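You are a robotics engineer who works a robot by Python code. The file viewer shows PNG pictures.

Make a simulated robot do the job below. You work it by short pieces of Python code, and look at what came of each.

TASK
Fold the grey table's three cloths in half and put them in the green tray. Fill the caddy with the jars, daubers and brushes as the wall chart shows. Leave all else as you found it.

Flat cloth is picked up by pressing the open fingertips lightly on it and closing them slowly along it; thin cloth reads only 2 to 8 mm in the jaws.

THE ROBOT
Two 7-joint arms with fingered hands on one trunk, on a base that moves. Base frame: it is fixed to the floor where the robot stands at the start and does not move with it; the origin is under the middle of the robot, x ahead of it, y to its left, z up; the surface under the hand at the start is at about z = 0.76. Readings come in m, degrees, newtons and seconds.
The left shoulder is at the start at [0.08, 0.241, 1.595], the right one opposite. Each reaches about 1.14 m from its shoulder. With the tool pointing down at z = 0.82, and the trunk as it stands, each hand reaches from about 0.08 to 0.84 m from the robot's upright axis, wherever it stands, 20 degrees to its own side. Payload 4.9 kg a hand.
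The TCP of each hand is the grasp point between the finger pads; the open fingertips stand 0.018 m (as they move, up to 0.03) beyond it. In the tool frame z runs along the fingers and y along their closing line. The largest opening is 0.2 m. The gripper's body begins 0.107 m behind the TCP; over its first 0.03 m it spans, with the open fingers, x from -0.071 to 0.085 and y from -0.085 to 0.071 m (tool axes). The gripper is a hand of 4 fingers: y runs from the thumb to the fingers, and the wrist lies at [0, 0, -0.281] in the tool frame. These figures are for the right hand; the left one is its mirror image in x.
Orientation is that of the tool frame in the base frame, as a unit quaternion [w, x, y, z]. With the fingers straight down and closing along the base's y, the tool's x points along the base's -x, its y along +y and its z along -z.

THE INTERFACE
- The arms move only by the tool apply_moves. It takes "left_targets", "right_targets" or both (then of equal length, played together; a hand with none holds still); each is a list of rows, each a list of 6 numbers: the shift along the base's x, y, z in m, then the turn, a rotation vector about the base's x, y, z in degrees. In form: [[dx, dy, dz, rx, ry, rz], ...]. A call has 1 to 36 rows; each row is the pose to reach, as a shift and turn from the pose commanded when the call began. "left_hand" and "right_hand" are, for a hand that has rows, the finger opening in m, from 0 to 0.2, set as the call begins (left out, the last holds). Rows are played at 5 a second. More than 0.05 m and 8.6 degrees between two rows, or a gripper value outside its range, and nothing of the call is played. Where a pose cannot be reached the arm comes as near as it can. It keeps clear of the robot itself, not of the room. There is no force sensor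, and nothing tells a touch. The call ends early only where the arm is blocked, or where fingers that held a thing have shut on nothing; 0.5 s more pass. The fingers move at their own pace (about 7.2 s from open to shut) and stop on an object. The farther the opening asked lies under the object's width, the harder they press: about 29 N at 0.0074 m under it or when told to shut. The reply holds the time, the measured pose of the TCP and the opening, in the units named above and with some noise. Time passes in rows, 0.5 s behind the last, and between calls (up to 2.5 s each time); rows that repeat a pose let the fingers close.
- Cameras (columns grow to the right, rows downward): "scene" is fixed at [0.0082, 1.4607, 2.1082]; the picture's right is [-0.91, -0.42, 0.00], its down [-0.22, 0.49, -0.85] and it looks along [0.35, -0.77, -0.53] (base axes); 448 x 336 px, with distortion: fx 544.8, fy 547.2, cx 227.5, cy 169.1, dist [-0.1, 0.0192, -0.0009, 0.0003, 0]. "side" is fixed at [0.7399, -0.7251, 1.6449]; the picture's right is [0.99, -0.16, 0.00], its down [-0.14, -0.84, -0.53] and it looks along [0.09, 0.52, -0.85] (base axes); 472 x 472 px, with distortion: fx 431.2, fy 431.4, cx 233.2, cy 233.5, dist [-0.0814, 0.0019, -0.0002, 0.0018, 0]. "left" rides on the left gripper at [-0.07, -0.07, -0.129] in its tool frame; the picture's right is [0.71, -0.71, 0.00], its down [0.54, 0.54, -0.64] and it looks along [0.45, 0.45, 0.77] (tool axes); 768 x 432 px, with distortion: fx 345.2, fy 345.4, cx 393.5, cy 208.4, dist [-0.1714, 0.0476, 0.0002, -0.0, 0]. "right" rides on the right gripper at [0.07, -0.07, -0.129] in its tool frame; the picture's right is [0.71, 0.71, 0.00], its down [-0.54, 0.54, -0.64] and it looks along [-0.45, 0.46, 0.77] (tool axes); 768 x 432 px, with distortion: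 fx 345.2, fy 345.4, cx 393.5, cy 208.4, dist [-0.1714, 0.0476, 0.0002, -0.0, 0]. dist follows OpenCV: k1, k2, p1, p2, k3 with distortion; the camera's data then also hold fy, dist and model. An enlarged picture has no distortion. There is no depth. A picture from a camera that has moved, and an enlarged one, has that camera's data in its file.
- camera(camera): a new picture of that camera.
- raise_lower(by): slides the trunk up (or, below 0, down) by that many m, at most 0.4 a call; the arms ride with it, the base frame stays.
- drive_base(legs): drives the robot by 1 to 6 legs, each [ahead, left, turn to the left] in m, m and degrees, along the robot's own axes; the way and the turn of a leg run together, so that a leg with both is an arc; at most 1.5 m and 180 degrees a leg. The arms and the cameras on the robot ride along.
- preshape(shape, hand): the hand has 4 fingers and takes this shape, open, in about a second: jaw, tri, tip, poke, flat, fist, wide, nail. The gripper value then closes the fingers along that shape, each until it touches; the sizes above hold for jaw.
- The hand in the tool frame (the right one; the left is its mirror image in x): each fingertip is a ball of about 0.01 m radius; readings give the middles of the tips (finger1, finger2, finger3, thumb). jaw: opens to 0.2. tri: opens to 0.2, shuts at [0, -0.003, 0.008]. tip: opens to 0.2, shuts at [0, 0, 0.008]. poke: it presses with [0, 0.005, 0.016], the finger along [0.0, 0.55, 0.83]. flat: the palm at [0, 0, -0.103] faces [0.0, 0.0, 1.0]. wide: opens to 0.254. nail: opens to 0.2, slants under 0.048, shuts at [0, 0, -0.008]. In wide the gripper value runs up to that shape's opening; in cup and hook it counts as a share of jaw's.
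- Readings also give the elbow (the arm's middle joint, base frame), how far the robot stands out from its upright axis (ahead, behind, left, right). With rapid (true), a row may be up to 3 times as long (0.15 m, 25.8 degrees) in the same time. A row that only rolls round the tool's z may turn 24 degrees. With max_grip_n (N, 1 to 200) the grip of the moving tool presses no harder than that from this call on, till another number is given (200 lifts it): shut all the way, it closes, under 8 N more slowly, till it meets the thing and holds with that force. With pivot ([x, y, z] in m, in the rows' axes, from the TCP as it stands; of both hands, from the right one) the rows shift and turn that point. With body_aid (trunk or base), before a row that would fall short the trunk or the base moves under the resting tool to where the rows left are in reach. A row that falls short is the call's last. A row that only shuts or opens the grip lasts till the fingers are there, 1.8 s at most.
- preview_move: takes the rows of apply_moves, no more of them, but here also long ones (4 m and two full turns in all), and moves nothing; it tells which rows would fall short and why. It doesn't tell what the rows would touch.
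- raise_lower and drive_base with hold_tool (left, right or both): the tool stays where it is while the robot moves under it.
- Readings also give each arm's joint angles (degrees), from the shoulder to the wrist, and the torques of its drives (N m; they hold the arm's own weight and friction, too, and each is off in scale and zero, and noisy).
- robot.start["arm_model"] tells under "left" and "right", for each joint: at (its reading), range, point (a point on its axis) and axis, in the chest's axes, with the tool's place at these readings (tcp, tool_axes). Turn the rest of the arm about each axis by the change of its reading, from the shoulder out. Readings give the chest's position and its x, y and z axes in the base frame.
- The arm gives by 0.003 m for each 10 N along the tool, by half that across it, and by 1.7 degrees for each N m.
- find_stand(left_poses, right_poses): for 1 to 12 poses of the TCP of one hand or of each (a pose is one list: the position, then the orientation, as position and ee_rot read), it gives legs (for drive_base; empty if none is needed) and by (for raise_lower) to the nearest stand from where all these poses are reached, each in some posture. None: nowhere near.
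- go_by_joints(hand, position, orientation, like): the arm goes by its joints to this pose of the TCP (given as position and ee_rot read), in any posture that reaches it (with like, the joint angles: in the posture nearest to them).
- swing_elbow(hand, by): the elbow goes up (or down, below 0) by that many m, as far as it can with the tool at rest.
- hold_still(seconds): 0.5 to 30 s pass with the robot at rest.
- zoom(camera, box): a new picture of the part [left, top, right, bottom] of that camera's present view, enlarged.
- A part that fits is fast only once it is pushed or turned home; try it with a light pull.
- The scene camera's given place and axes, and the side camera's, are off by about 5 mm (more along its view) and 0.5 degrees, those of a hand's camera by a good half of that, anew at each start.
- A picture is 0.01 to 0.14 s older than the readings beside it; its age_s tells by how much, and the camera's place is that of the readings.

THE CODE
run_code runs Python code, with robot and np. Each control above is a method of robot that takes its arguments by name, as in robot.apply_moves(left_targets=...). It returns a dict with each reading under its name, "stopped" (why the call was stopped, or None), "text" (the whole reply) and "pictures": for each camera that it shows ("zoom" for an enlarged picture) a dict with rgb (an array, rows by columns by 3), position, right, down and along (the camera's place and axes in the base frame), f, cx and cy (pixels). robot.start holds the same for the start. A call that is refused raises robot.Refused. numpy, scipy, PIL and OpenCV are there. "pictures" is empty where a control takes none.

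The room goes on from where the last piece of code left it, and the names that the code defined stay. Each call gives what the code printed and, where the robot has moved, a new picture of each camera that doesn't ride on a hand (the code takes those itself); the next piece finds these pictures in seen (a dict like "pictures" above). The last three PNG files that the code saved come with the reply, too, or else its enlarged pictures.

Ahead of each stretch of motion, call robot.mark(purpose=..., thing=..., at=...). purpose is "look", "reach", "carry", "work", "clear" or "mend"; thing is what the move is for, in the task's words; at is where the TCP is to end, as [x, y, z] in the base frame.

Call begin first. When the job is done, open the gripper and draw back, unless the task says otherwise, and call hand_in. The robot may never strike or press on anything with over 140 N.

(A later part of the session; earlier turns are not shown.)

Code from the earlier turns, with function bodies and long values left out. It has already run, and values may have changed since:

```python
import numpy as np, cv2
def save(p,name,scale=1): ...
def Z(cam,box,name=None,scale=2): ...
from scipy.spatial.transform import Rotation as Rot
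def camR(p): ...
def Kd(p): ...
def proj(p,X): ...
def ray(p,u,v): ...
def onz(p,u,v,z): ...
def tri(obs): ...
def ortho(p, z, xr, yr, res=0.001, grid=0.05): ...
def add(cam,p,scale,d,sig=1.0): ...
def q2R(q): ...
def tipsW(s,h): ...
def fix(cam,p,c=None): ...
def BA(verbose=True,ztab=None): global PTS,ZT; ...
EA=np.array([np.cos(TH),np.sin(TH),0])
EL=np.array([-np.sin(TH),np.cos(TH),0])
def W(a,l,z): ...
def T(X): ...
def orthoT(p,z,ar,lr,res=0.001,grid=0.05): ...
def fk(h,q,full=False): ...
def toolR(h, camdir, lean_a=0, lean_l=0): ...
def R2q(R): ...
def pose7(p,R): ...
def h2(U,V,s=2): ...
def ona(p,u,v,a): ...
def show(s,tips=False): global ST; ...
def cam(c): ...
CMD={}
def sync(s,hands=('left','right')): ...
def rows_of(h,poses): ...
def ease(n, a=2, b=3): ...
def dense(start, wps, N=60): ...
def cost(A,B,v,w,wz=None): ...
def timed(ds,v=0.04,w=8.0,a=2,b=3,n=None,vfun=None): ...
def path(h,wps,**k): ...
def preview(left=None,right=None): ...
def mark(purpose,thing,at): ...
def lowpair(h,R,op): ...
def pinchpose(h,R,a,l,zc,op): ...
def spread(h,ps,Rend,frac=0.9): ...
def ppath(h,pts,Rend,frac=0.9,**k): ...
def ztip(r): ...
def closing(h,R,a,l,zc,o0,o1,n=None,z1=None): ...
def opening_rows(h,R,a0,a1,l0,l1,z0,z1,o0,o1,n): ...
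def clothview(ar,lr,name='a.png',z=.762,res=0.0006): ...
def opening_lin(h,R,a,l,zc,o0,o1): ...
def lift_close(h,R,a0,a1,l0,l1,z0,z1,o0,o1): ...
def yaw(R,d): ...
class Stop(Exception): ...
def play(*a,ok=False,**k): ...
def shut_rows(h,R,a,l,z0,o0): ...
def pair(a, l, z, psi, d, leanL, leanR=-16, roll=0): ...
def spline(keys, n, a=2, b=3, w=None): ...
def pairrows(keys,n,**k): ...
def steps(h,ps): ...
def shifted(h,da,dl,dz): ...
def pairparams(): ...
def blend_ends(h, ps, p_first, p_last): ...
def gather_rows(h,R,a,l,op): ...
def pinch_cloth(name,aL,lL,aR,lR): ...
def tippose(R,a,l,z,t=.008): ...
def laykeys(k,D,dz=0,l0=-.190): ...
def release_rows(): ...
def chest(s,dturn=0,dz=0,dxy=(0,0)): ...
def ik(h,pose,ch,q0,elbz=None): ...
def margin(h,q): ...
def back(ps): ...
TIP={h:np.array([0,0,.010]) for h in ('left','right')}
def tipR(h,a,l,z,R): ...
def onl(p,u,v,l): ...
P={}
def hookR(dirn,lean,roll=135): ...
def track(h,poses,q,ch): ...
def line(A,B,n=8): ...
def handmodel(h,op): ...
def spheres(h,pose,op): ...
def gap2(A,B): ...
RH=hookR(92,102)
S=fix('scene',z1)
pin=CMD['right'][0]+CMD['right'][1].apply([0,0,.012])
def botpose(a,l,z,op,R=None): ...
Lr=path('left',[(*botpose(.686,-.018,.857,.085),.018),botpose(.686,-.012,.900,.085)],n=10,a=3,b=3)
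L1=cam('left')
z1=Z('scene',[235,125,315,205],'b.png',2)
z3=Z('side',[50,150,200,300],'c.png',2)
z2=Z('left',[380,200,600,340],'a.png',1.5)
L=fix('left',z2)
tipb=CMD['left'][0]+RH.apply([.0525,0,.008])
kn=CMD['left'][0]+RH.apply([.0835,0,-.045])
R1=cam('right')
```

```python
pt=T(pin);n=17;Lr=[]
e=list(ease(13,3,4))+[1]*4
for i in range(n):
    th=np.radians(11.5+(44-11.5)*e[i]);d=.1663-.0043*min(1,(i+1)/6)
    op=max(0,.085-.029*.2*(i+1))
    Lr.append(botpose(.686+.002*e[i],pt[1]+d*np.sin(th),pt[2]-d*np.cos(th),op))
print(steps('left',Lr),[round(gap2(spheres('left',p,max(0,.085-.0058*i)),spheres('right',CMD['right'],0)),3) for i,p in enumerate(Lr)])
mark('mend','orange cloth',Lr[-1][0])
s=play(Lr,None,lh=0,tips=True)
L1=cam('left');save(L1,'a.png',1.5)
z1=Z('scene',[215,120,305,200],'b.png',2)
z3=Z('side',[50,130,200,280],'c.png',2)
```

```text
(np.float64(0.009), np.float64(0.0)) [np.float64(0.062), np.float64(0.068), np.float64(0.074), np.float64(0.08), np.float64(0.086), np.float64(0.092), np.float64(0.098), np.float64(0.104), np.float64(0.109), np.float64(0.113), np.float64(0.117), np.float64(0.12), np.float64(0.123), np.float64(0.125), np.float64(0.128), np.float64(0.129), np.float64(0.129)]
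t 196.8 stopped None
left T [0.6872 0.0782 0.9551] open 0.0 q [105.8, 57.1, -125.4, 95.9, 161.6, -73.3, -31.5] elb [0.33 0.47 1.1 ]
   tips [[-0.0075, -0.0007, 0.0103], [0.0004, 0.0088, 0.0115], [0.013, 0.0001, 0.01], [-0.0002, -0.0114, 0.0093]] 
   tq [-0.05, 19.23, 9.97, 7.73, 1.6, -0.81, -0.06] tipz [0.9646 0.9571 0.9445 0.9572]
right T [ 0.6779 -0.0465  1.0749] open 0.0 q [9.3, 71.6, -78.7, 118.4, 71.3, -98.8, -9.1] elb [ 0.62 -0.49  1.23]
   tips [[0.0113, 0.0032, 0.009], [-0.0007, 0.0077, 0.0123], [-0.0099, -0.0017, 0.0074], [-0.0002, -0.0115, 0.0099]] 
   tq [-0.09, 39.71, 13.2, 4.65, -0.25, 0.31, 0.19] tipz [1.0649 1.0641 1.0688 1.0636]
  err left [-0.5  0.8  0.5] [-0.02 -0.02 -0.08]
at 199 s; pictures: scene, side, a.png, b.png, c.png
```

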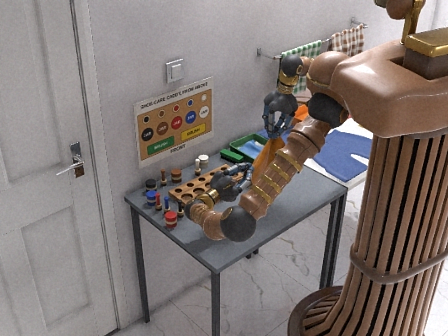

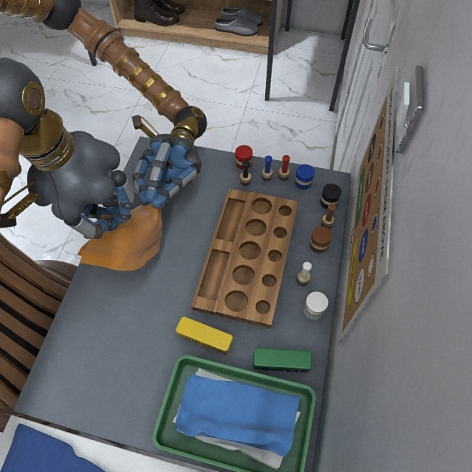

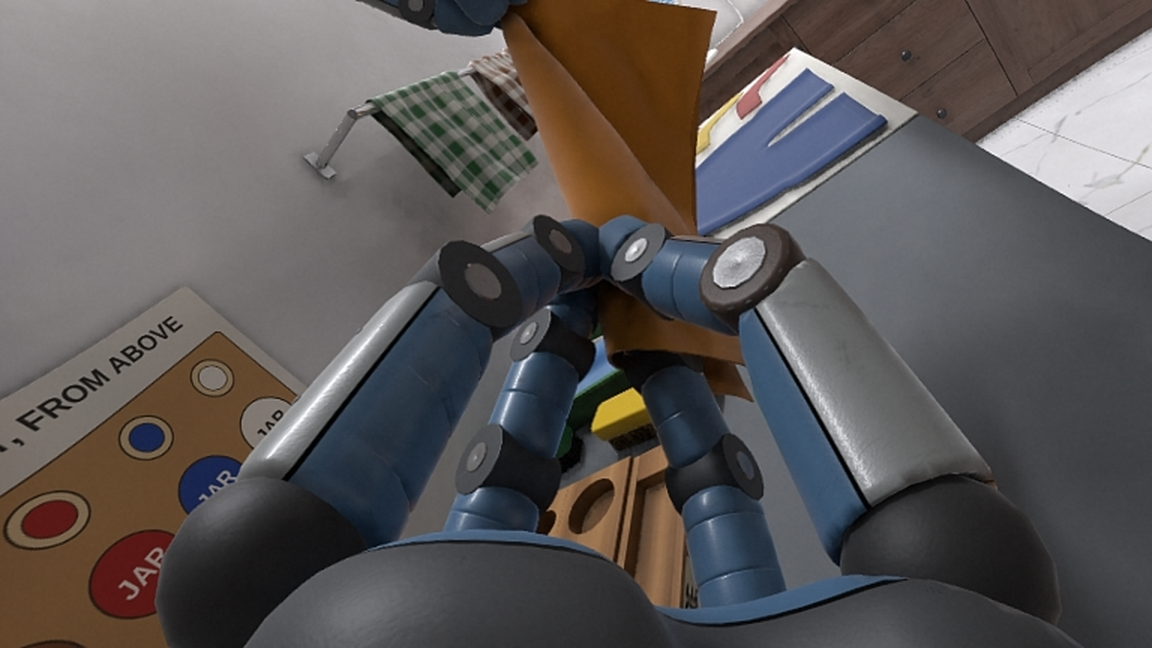

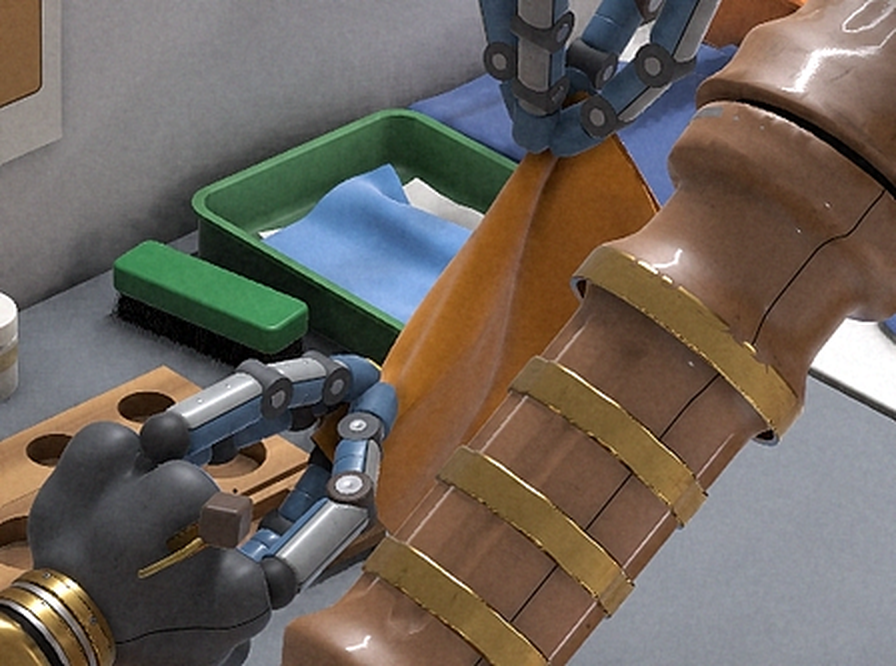

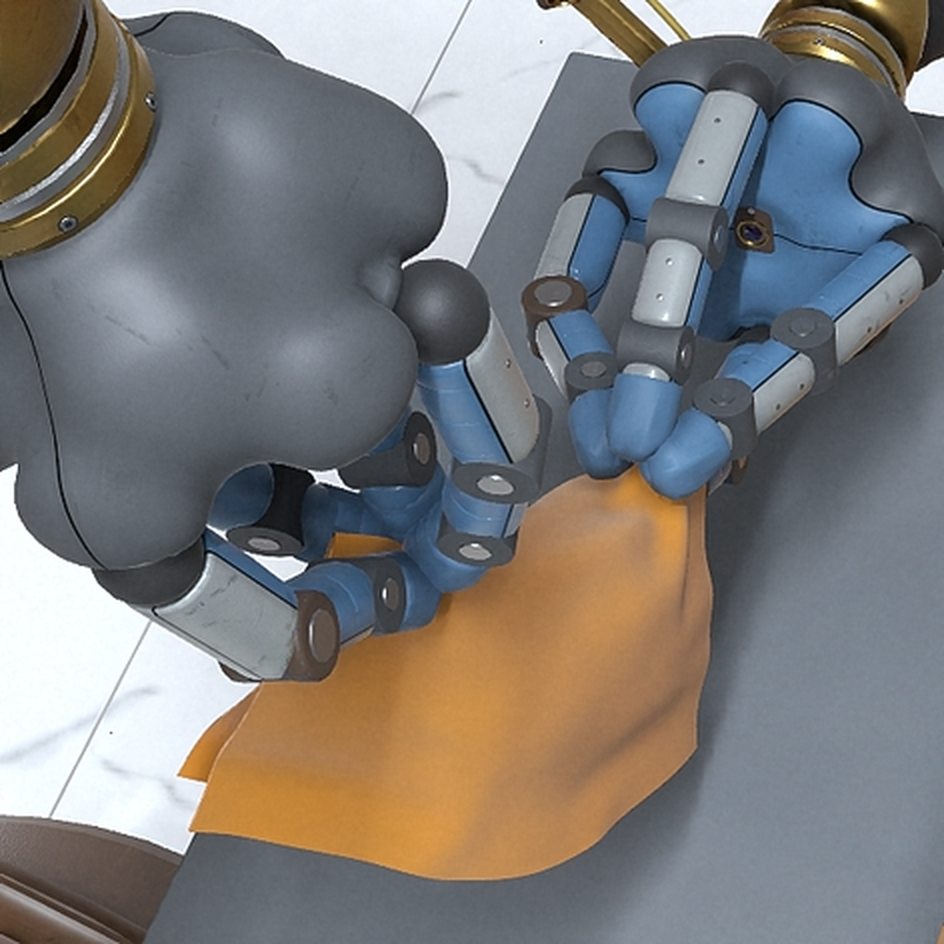

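```python
def pair(a,l,z,psi,d,leanL,leanR=-16,roll=0,tw=45):
    Rz=Rot.from_rotvec([0,0,np.radians(psi)]);c=W(a,l,z);out=[]
    for h,sg,R in (('left',1,toolR('left',180+tw,roll,leanL)),('right',-1,toolR('right',-90,roll,leanR))):
        R=Rz*R;out.append((c+Rz.apply(EL*sg*d)-R.apply(TIP[h]),R))
    return out
def tips_of(pl,pr): return pl[0]+pl[1].apply(TIP['left']),pr[0]+pr[1].apply(TIP['right'])
def slerp(A,B,f): return Rot.from_rotvec((B*A.inv()).as_rotvec()*f)*A
def pairmove(goal,n,a=3,b=4):
    l0,r0=tips_of(CMD['left'],CMD['right']);l1,r1=tips_of(*goal);Lr=[];Rr=[]
    for f in ease(n,a,b):
        c=(l0+r0)/2*(1-f)+(l1+r1)/2*f;v=(l0-r0)*(1-f)+(l1-r1)*f;v*=(np.linalg.norm(l0-r0)*(1-f)+np.linalg.norm(l1-r1)*f)/np.linalg.norm(v)
        Rl=slerp(CMD['left'][1],goal[0][1],f);Rr_=slerp(CMD['right'][1],goal[1][1],f)
        Lr.append((c+v/2-Rl.apply(TIP['left']),Rl));Rr.append((c-v/2-Rr_.apply(TIP['right']),Rr_))
    return Lr,Rr
print(pairparams())
g=pair(.735,-.075,.945,-40,.074,2,-9)
Lr,Rr=pairmove(g,19)
print(steps('left',Lr),steps('right',Rr),[round(float(gap2(spheres('left',a_,0),spheres('right',b_,0))),3) for a_,b_ in zip(Lr,Rr)])
r=preview(Lr,Rr)
print(track('left',Lr,np.array(ST['left_joint angles']),chest(ST)))
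```

```text
(array([0.6838786 , 0.01115839, 1.01081027]), np.float64(-4.167804070419584), np.float64(0.05664882201209058), np.float64(-0.10829204346735544))
(np.float64(0.009), np.float64(6.9)) (np.float64(0.01), np.float64(0.4)) [0.129, 0.128, 0.127, 0.125, 0.124, 0.122, 0.114, 0.105, 0.097, 0.09, 0.083, 0.076, 0.069, 0.063, 0.058, 0.054, 0.046, 0.04, 0.039]
every row is in reach
left fingertips at the last pose, as now bent (base frame): [[0.705, -0.325, 0.945], [0.718, -0.33, 0.943], [0.725, -0.316, 0.944], [0.708, -0.313, 0.946]]
right fingertips at the last pose, as now bent (base frame): [[0.571, -0.383, 0.945], [0.584, -0.383, 0.944], [0.589, -0.394, 0.948], [0.577, -0.401, 0.945]]
(array([  33.8324223 ,  120.83062628, -138.47580876,  119.6490487 ,
        105.29504329,  -34.66677293,   35.8209464 ]), np.float64(8.176397997406223e-08), array([0.69813069, 0.22503463, 1.56474181]))
at 200 s; pictures: scene, side
```

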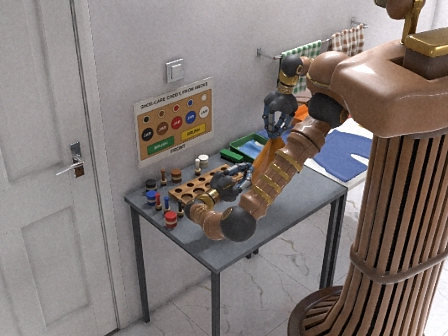

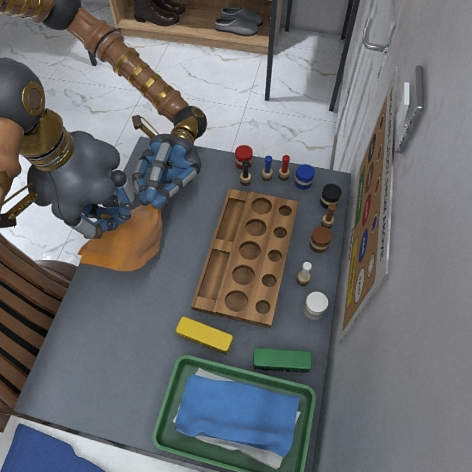

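```python
mark('work','orange cloth',Lr[-1][0])
s=play(Lr,Rr,tips=True)
L1=cam('left');save(L1,'a.png',1.5)
z1=Z('scene',[225,125,305,195],'b.png',2)
z3=Z('side',[90,210,240,360],'c.png',2)
```

```text
t 203.8 stopped None
left T [ 0.7821 -0.0191  0.955 ] open 0.0 q [46.8, 107.9, -121.9, 120.9, 92.0, -52.2, 40.6] elb [0.69 0.31 1.48]
   tips [[-0.0086, 0.0006, 0.0095], [0.0003, 0.0092, 0.0132], [0.0136, 0.0017, 0.0103], [0.0007, -0.0092, 0.0091]] 
   tq [2.0, 28.89, 10.17, -3.4, -0.89, -1.0, -0.13] tipz [0.9459 0.9418 0.9442 0.9459]
right T [ 0.6865 -0.1309  0.955 ] open 0.0 q [22.1, 64.2, -91.3, 119.6, 61.4, -93.6, -13.4] elb [ 0.56 -0.56  1.17]
   tips [[0.01, 0.0033, 0.0091], [-0.0013, 0.0073, 0.0126], [-0.0099, -0.0017, 0.0074], [0.0, -0.0114, 0.0094]] 
   tq [1.48, 35.22, 11.19, 8.19, 0.66, -1.28, 0.09] tipz [0.9453 0.9435 0.9486 0.9444]
  err left [-0.6 -1.1  0. ] [-0.32  0.06 -0.04]
  err right [0.1 2.  0.1] [ 0.13 -0.16  0.22]
at 206 s; pictures: scene, side, a.png, b.png, c.png
```

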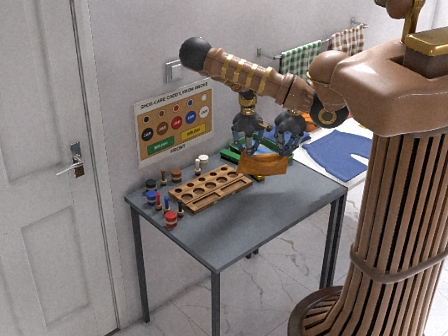

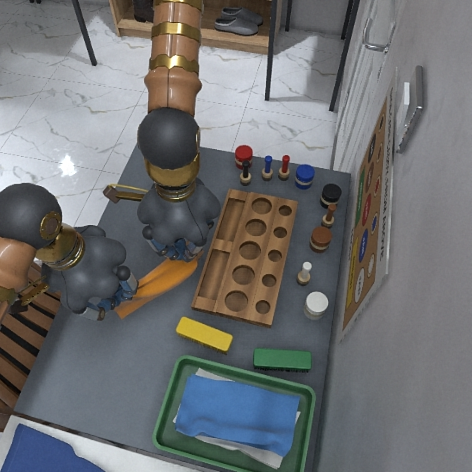

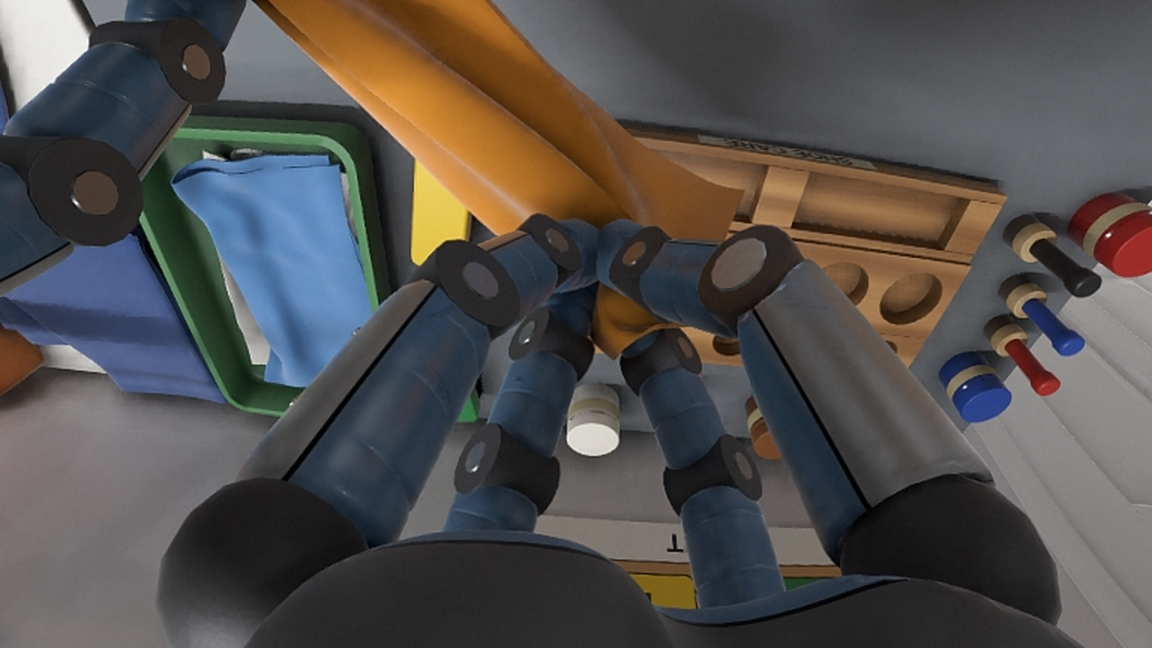

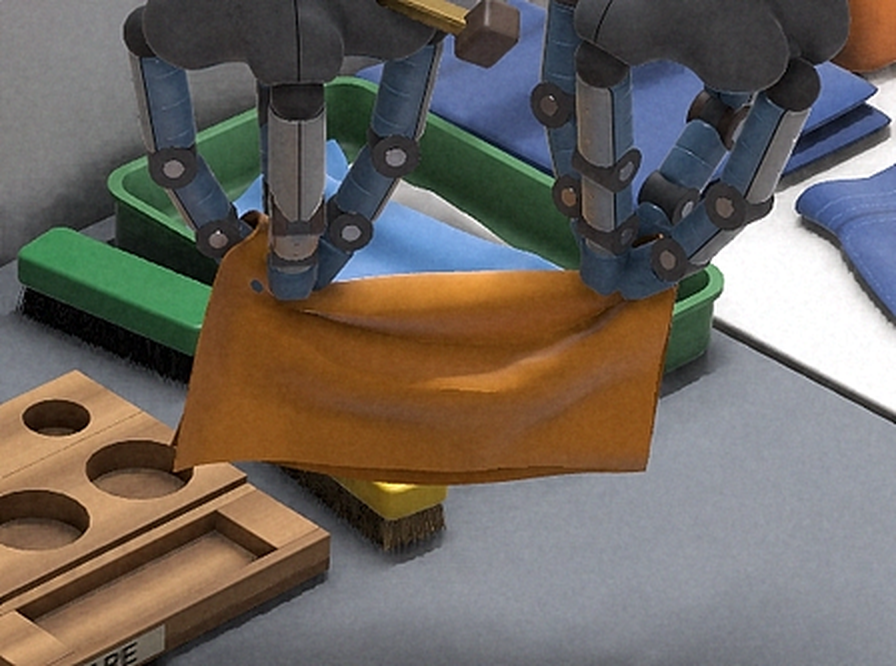

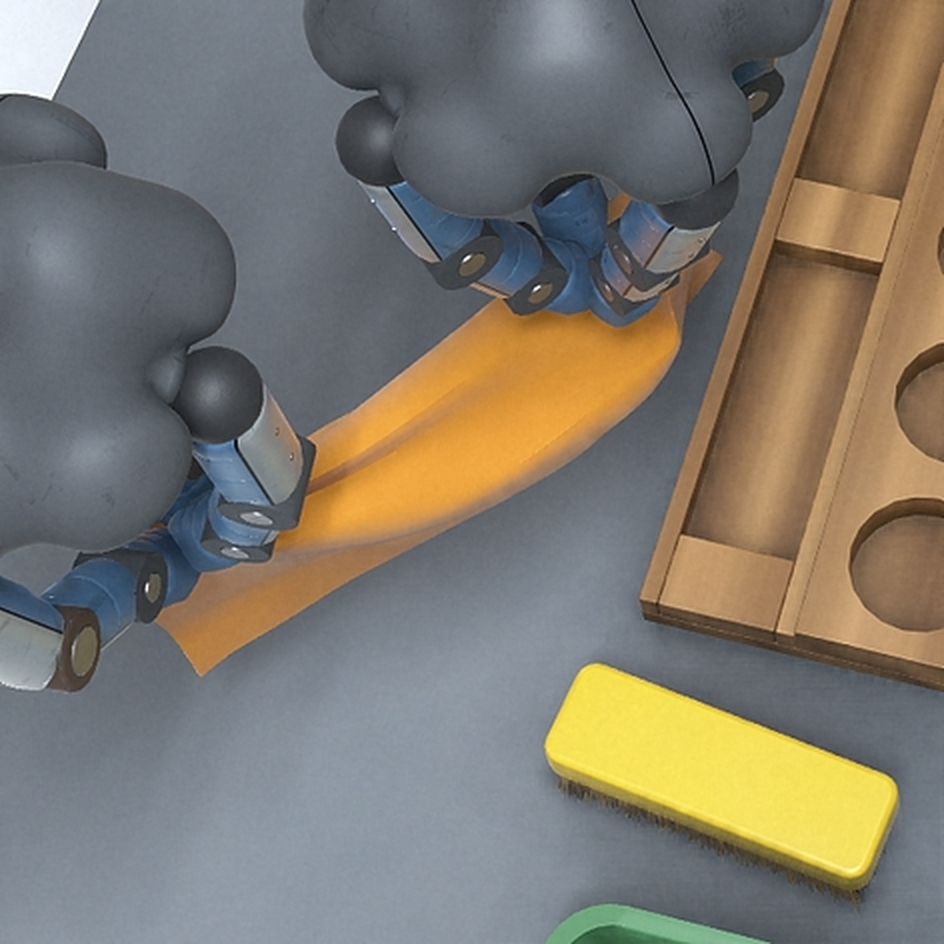

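```python
S=fix('scene',z1);L=fix('left',L1);Dd=fix('side',z3)
c,psi,d,dz=pairparams();print(c,psi,d,dz)
u=np.array([-np.sin(np.radians(psi)),np.cos(np.radians(psi)),0]);w=np.array([u[1],-u[0],0])
for n,obs in (('leftB',[(S,*h2(175,471)),(L,*h2(743,190,1.5))]),('leftA',[(S,*h2(173,446)),(Dd,*h2(720,256))]),('rightA',[(S,*h2(654,455)),(Dd,*h2(203,676))])):
    X,e=tri(obs);v=T(X)-c;print(n,T(X).round(3),e,'along',round(v@u,3),'across',round(v@w,3),'z',round(v[2],3))
D=.074
k1=(.735,-.075,.945,-40,D,2,-9)
k2=(.925,-.192,.900,-90,D,-5,-9)
keys=[k1,(.83,-.135,.943,-66,D,-2,-9),(.905,-.183,.932,-86,D,-4.5,-9),k2]
Lr,Rr=pairrows(keys,15,a=3,b=5)
print(steps('left',Lr),steps('right',Rr),[round(float(gap2(spheres('left',a_,0),spheres('right',b_,0))),3) for a_,b_ in zip(Lr,Rr)])
A=spheres('left',Lr[-1],.03);print('max a',(A[0][:,0]+A[1]).max())
r=preview(Lr,Rr)
for ez in (1.48,1.4,1.3): print(ik('left',Lr[-1],chest(ST),np.array(ST['left_joint angles']),ez))
```

```text
[ 0.735 -0.075  0.945] -39.999999999999964 0.07399999999999998 0.0
leftB [0.782 0.046 0.866] [0.0, 0.0] along 0.123 across -0.042 z -0.079
leftA [0.799 0.031 0.864] [0.0004, 0.0004] along 0.122 across -0.019 z -0.081
rightA [ 0.675 -0.143  0.844] [0.0023, 0.0023] along -0.091 across -0.002 z -0.101
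(np.float64(0.028), np.float64(5.2)) (np.float64(0.018), np.float64(5.1)) [0.038, 0.037, 0.036, 0.034, 0.032, 0.031, 0.029, 0.028, 0.026, 0.025, 0.024, 0.023, 0.023, 0.023, 0.023]
max a 1.0736564258135066
every row is in reach
left fingertips at the last pose, as now bent (base frame): [[0.836, -0.563, 0.899], [0.841, -0.575, 0.897], [0.856, -0.573, 0.901], [0.848, -0.558, 0.901]]
right fingertips at the last pose, as now bent (base frame): [[0.708, -0.498, 0.901], [0.716, -0.509, 0.899], [0.708, -0.519, 0.903], [0.698, -0.513, 0.9]]
(array([   7.32355033,  106.14821359, -147.        ,   73.20120638,
        127.57658242,  -43.18495926,  -34.02948896]), np.float64(0.0010555542991192623), array([0.75159343, 0.04047284, 1.45463555]))
(array([  16.07526955,   97.9441198 , -128.07526463,   72.68904322,
        106.46022066,  -54.87676449,  -26.77638554]), np.float64(9.10269947206258e-07), array([0.76403964, 0.09767588, 1.39999218]))
(array([  23.2721564 ,   83.13464148, -103.96418086,   72.68336003,
         82.64271929,  -72.56158305,  -25.21802148]), np.float64(5.928097586175244e-07), array([0.75906012, 0.14545887, 1.30000839]))
at 208 s; pictures: scene, side
```

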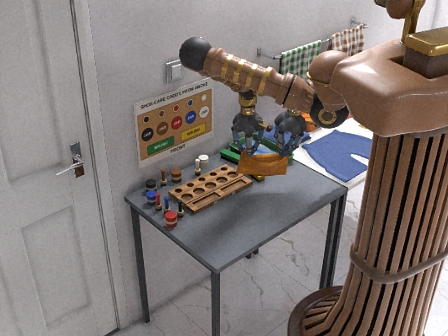

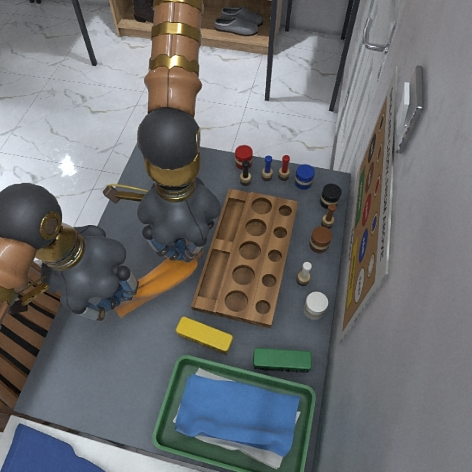

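```python
k2=(.922,-.196,.903,-90,D,-5,-9)
keys=[k1,(.83,-.137,.943,-66,D,-2,-9),(.903,-.187,.932,-86,D,-4.5,-9),k2]
Lr,Rr=pairrows(keys,15,a=3,b=5)
mark('carry','orange cloth',Lr[-1][0])
s=play(Lr,Rr)
L1=cam('left');save(L1,'a.png',1.5)
z1=Z('scene',[210,115,290,180],'b.png',2)
z3=Z('side',[140,320,330,471],'c.png',2)
```

```text
t 211.4 stopped None
left T [ 0.9934 -0.1976  0.9137] open 0.0 q [20.3, 93.4, -117.9, 75.1, 96.4, -61.9, -23.5] elb [0.76 0.12 1.37]
right T [ 0.8472 -0.1969  0.9134] open 0.0 q [18.7, 61.6, -84.1, 96.5, 53.8, -93.6, 15.5] elb [ 0.57 -0.54  1.15]
  err left [-1.8 -1.6  0.7] [-0.13  0.41  0.24]
  err right [ 0.8 -0.9  0.5] [-0.05 -0.22  0.07]
at 214 s; pictures: scene, side, a.png, b.png, c.png
```

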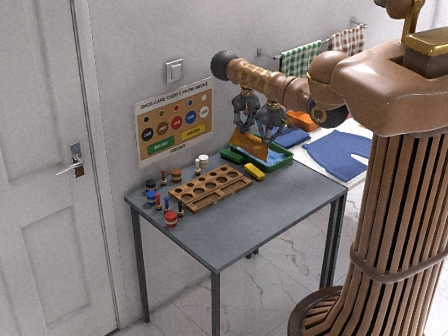

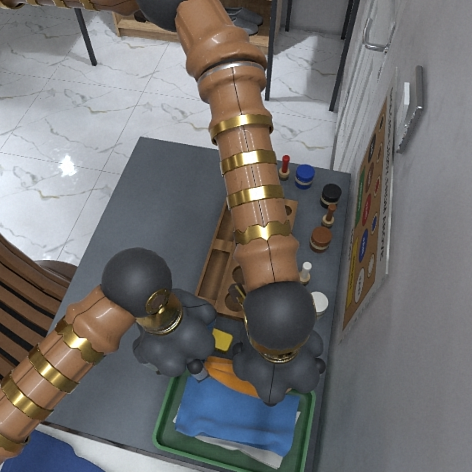

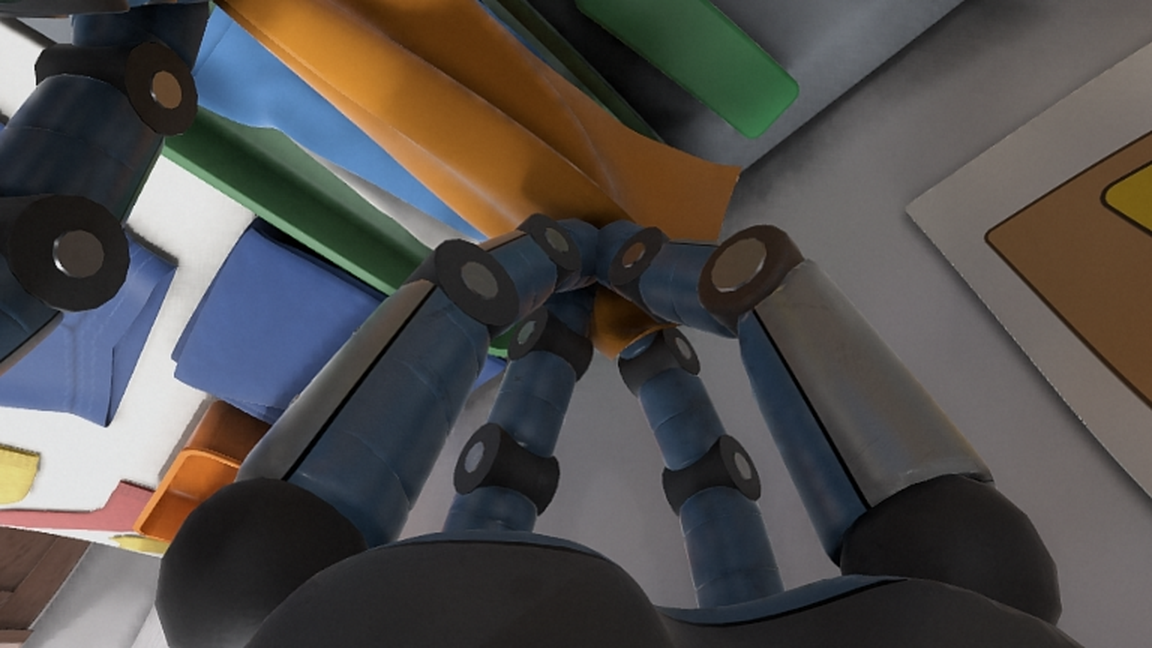

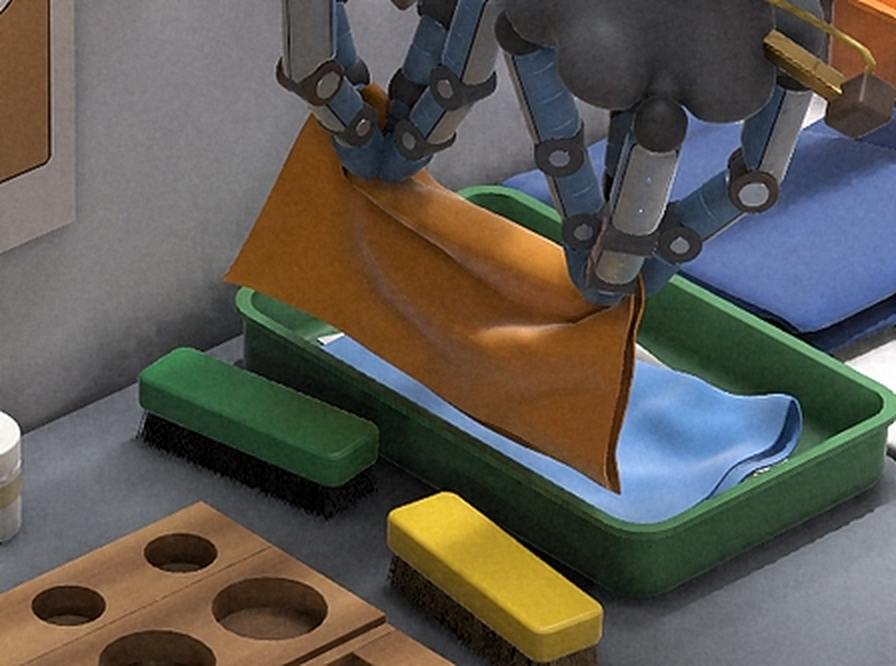

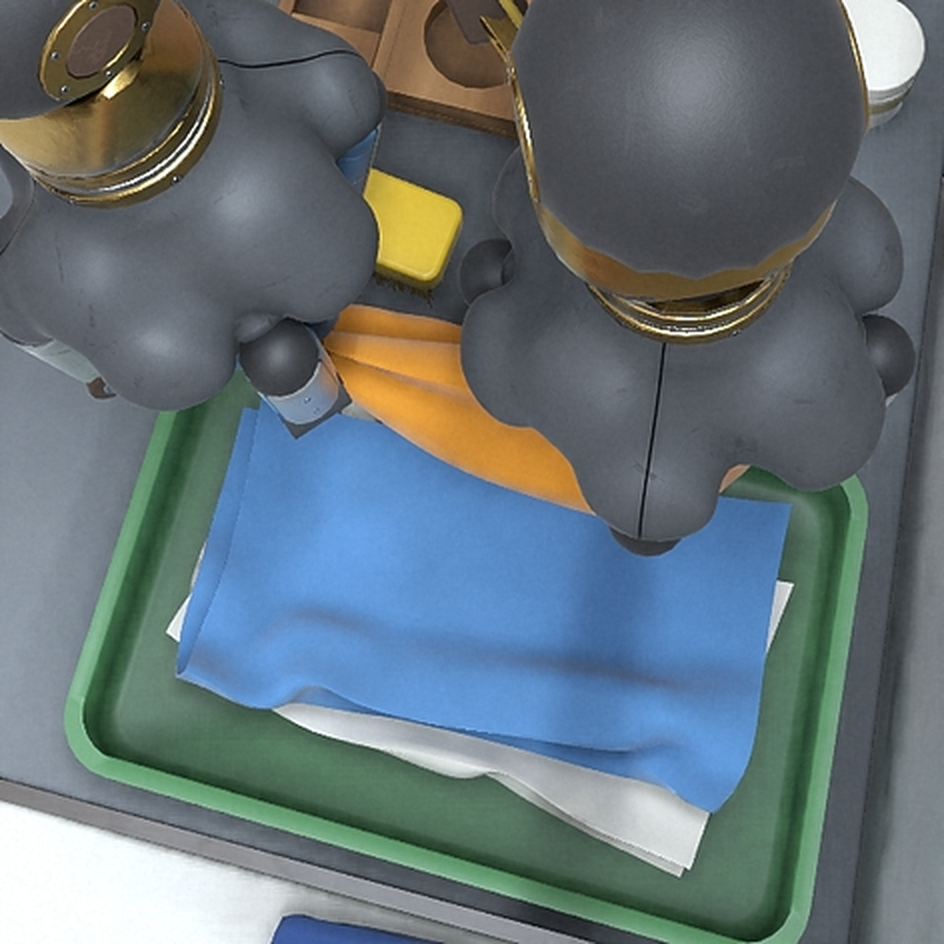

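```python
S=fix('scene',z1);L=fix('left',L1);Dd=fix('side',z3)
X,e=tri([(S,*h2(223,278)),(L,*h2(742,167,1.5))]);print(T(X).round(3),e)
for uv in ((620,492),(470,420)):
  for l in (-.185,-.195,-.205): print(uv,T(onl(S,*h2(*uv),l)).round(3))
for uv in ((180,675),(712,812),(683,875),(790,505),(245,410),(480,730)): print(uv,T(onz(Dd,*h2(*uv),.78)).round(3))
for uv in ((85,715),(105,760),(770,940),(795,905),(850,510)): print('rim',uv,T(onz(Dd,*h2(*uv),.799)).round(3))
```

```text
[ 1.043 -0.149  0.832] [0.0, 0.0]
(620, 492) [0.833 0.152 0.804]
(620, 492) [0.845 0.147 0.796]
(620, 492) [0.857 0.141 0.787]
(470, 420) [0.918 0.189 0.799]
(470, 420) [0.931 0.183 0.79 ]
(470, 420) [0.944 0.178 0.782]
(180, 675) [ 0.831 -0.307  0.78 ]
(712, 812) [ 1.035 -0.306  0.78 ]
(683, 875) [ 1.029 -0.328  0.78 ]
(790, 505) [ 1.047 -0.192  0.78 ]
(245, 410) [ 0.827 -0.207  0.78 ]
(480, 730) [ 0.946 -0.299  0.78 ]
rim (85, 715) [ 0.803 -0.329  0.799]
rim (105, 760) [ 0.815 -0.342  0.799]
rim (770, 940) [ 1.06  -0.342  0.799]
rim (795, 905) [ 1.067 -0.329  0.799]
rim (850, 510) [ 1.068 -0.193  0.799]
at 214 s; pictures: none, as the robot has not moved
```

```python
keys=[k2]+[(.922,l,z,-90,D,-5,-9) for l,z in ((-.200,.886),(-.219,.875),(-.251,.856),(-.279,.831),(-.295,.812),(-.301,.803))]
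Lr,Rr=pairrows(keys,14,a=2,b=4)
mark('carry','orange cloth',Lr[-1][0])
s=play(Lr,Rr)
L1=cam('left');save(L1,'a.png',1.5)
z1=Z('scene',[215,120,305,185],'b.png',2)
R1=cam('right');save(R1,'c.png',1.5)
```

```text
t 216.7 stopped None
left T [ 0.9937 -0.304   0.8136] open 0.0 q [4.4, 81.5, -117.5, 52.1, 95.6, -60.6, -27.4] elb [0.74 0.   1.28]
right T [ 0.8472 -0.3025  0.8135] open 0.0 q [31.0, 56.0, -91.4, 93.5, 48.7, -84.7, 5.1] elb [ 0.5  -0.59  1.11]
  err left [-1.5 -3.   0.6] [-0.1   0.3   0.13]
  err right [ 0.7 -1.5  0.6] [ 0.07 -0.24  0.08]
at 217 s; pictures: scene, side, a.png, b.png, c.png
```

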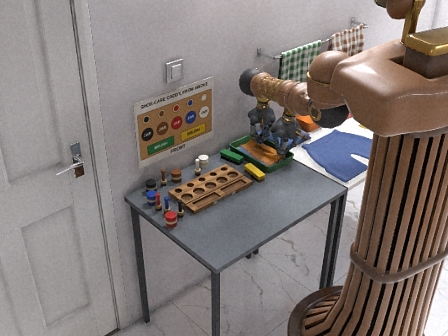

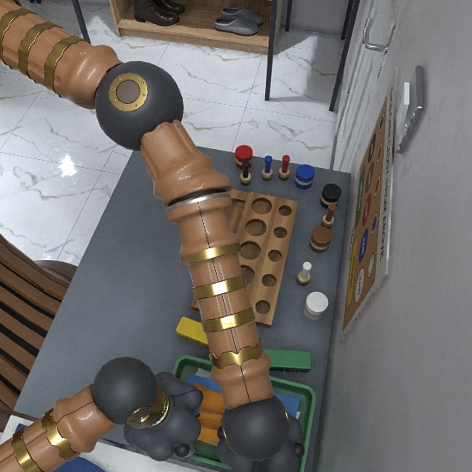

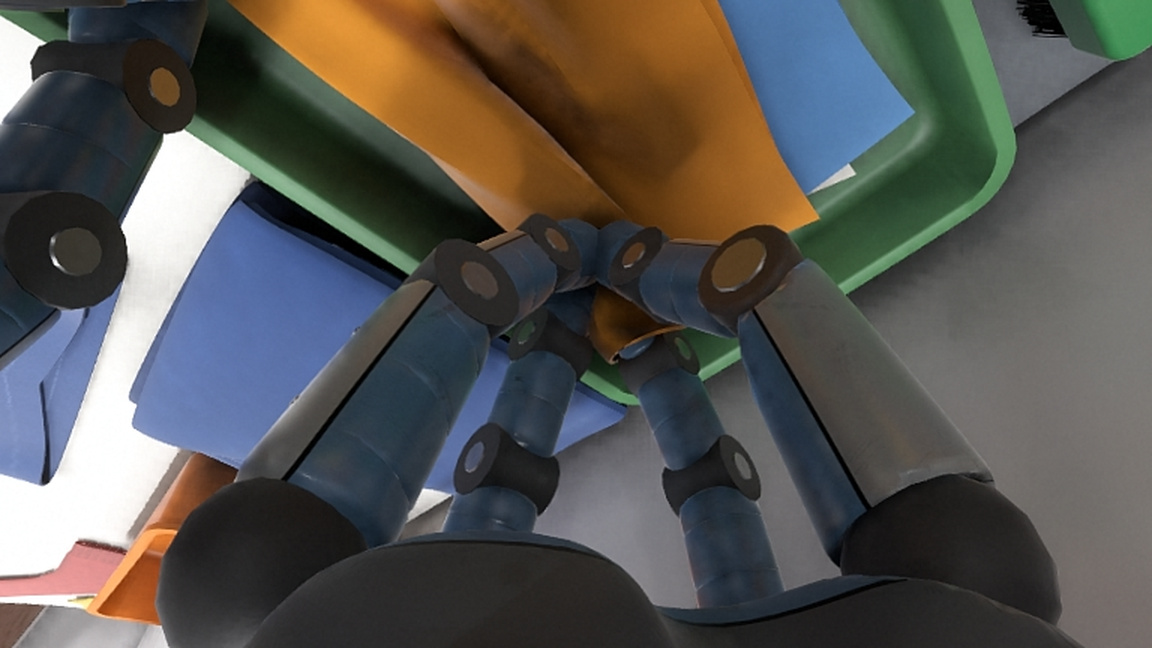

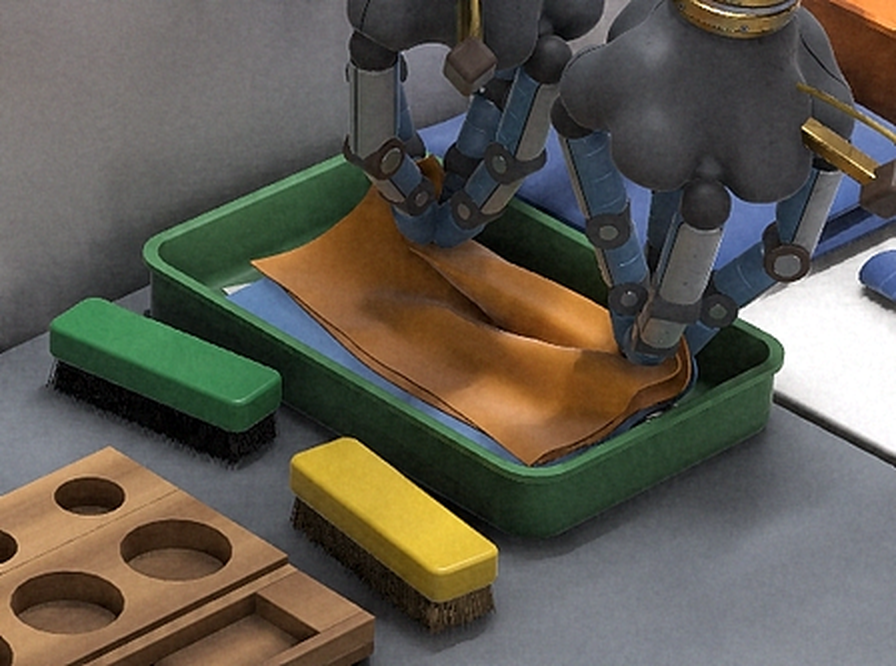

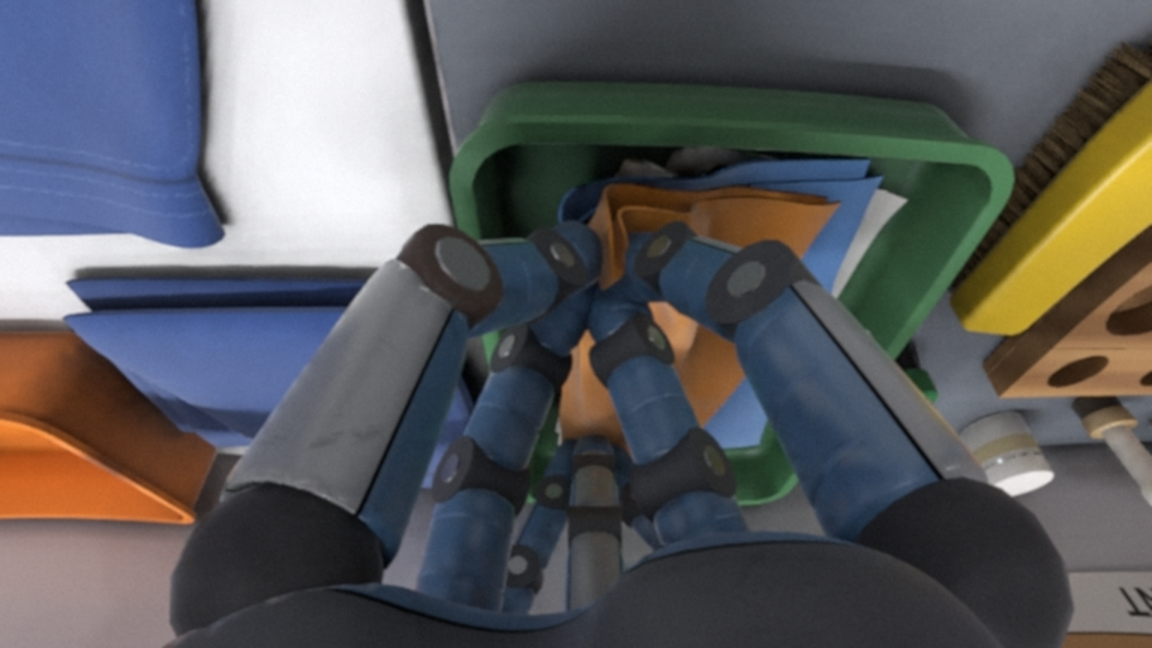

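```python
tl,tr=[T(x) for x in tips_of(CMD['left'],CMD['right'])]
def leaned(R,da,dl=0): return Rot.from_rotvec(np.radians(da)*EL-np.radians(dl)*EA)*R
BL=[(.000,.001,.000,0),(.001,.002,.001,0),(.002,.003,.002,-.5),(.004,.004,.004,-1.5),(.008,.004,.007,-3),(.014,.003,.012,-5),(.020,.002,.020,-7),(.024,.002,.032,-8),(.025,.003,.046,-8.5),(.024,.004,.058,-8.5),(.023,.005,.064,-8.5)]
BR=[(.001,.000,.000,0),(.001,.000,.000,-.5),(.002,.000,.001,-1.5),(.002,.000,.002,-3),(.002,-.001,.004,-5),(.001,-.003,.009,-7),(-.002,-.006,.016,-9),(-.008,-.009,.028,-10),(-.016,-.010,.044,-10),(-.022,-.010,.058,-10),(-.025,-.010,.064,-10)]
def relrows(h,t,B):
    out=[]
    for da,dl,dz,le in B:
        R=leaned(CMD[h][1],le);out.append((W(t[0]+da,t[1]+dl,t[2]+dz)-R.apply(TIP[h]),R))
    return out
Lr=relrows('left',tl,BL);Rr=relrows('right',tr,BR)
for i,(a_,b_) in enumerate(zip(Lr,Rr)):
    op=min(.032,.0058*(i+1));A=spheres('left',a_,op);B=spheres('right',b_,op)
    rim=np.array([[a,-.345,.795] for a in np.arange(.8,1.07,.004)]+[[.801,l,.795] for l in np.arange(-.34,-.18,.004)]+[[1.071,l,.795] for l in np.arange(-.34,-.18,.004)])
    print(round((A[0][:,0]+A[1]).max(),3),round(gap2(A,B),3),round(gap2(A,(rim,np.full(len(rim),.005))),3),round(gap2(B,(rim,np.full(len(rim),.005))),3))
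r=preview(Lr,Rr)
```

```text
1.061 0.023 0.015 0.018
1.065 0.025 0.015 0.016
1.067 0.026 0.014 0.015
1.07 0.028 0.015 0.013
1.075 0.031 0.014 0.011
1.08 0.035 0.015 0.012
1.084 0.041 0.021 0.013
1.086 0.05 0.031 0.021
1.087 0.056 0.045 0.035
1.086 0.059 0.056 0.047
1.085 0.061 0.062 0.053
every row is in reach
left fingertips at the last pose, as now bent (base frame): [[0.814, -0.667, 0.865], [0.818, -0.679, 0.863], [0.833, -0.677, 0.87], [0.826, -0.661, 0.869]]
right fingertips at the last pose, as now bent (base frame): [[0.635, -0.597, 0.868], [0.643, -0.607, 0.868], [0.636, -0.617, 0.871], [0.625, -0.611, 0.866]]
at 217 s; pictures: scene, side
```

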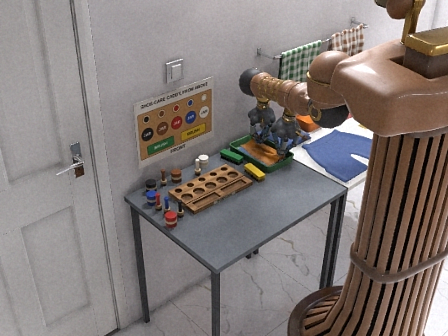

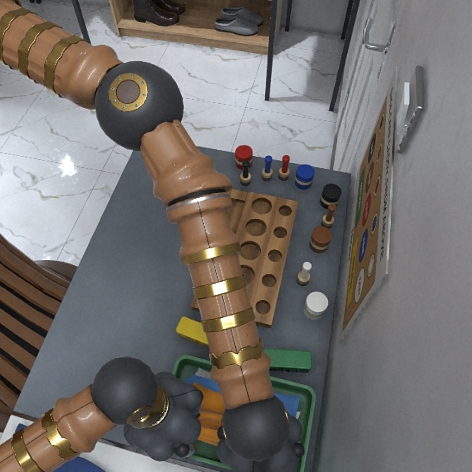

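```python
BL=[(da*.86,dl,dz,le) for da,dl,dz,le in BL]
Lr=relrows('left',tl,BL)
mark('clear','orange cloth',Lr[-1][0])
s=play(Lr,Rr,lh=.032,rh=.032)
L1=cam('left');save(L1,'a.png',1.5)
z1=Z('scene',[215,120,305,185],'b.png',2)
R1=cam('right');save(R1,'c.png',1.5)
```

```text
t 220.6 stopped None
left T [ 1.0132 -0.296   0.8764] open 0.034 q [7.9, 89.6, -121.0, 64.7, 89.4, -57.3, -16.5] elb [0.76 0.03 1.34]
right T [ 0.8193 -0.31    0.877 ] open 0.0329 q [39.0, 57.0, -94.6, 110.0, 41.1, -86.8, 11.7] elb [ 0.47 -0.64  1.12]
  err left [-0.2 -0.  -0.3] [ 0.01  0.25 -0.12]
  err right [-0.5  1.   0.5] [-0.18  0.03  0.04]
at 221 s; pictures: scene, side, a.png, b.png, c.png
```

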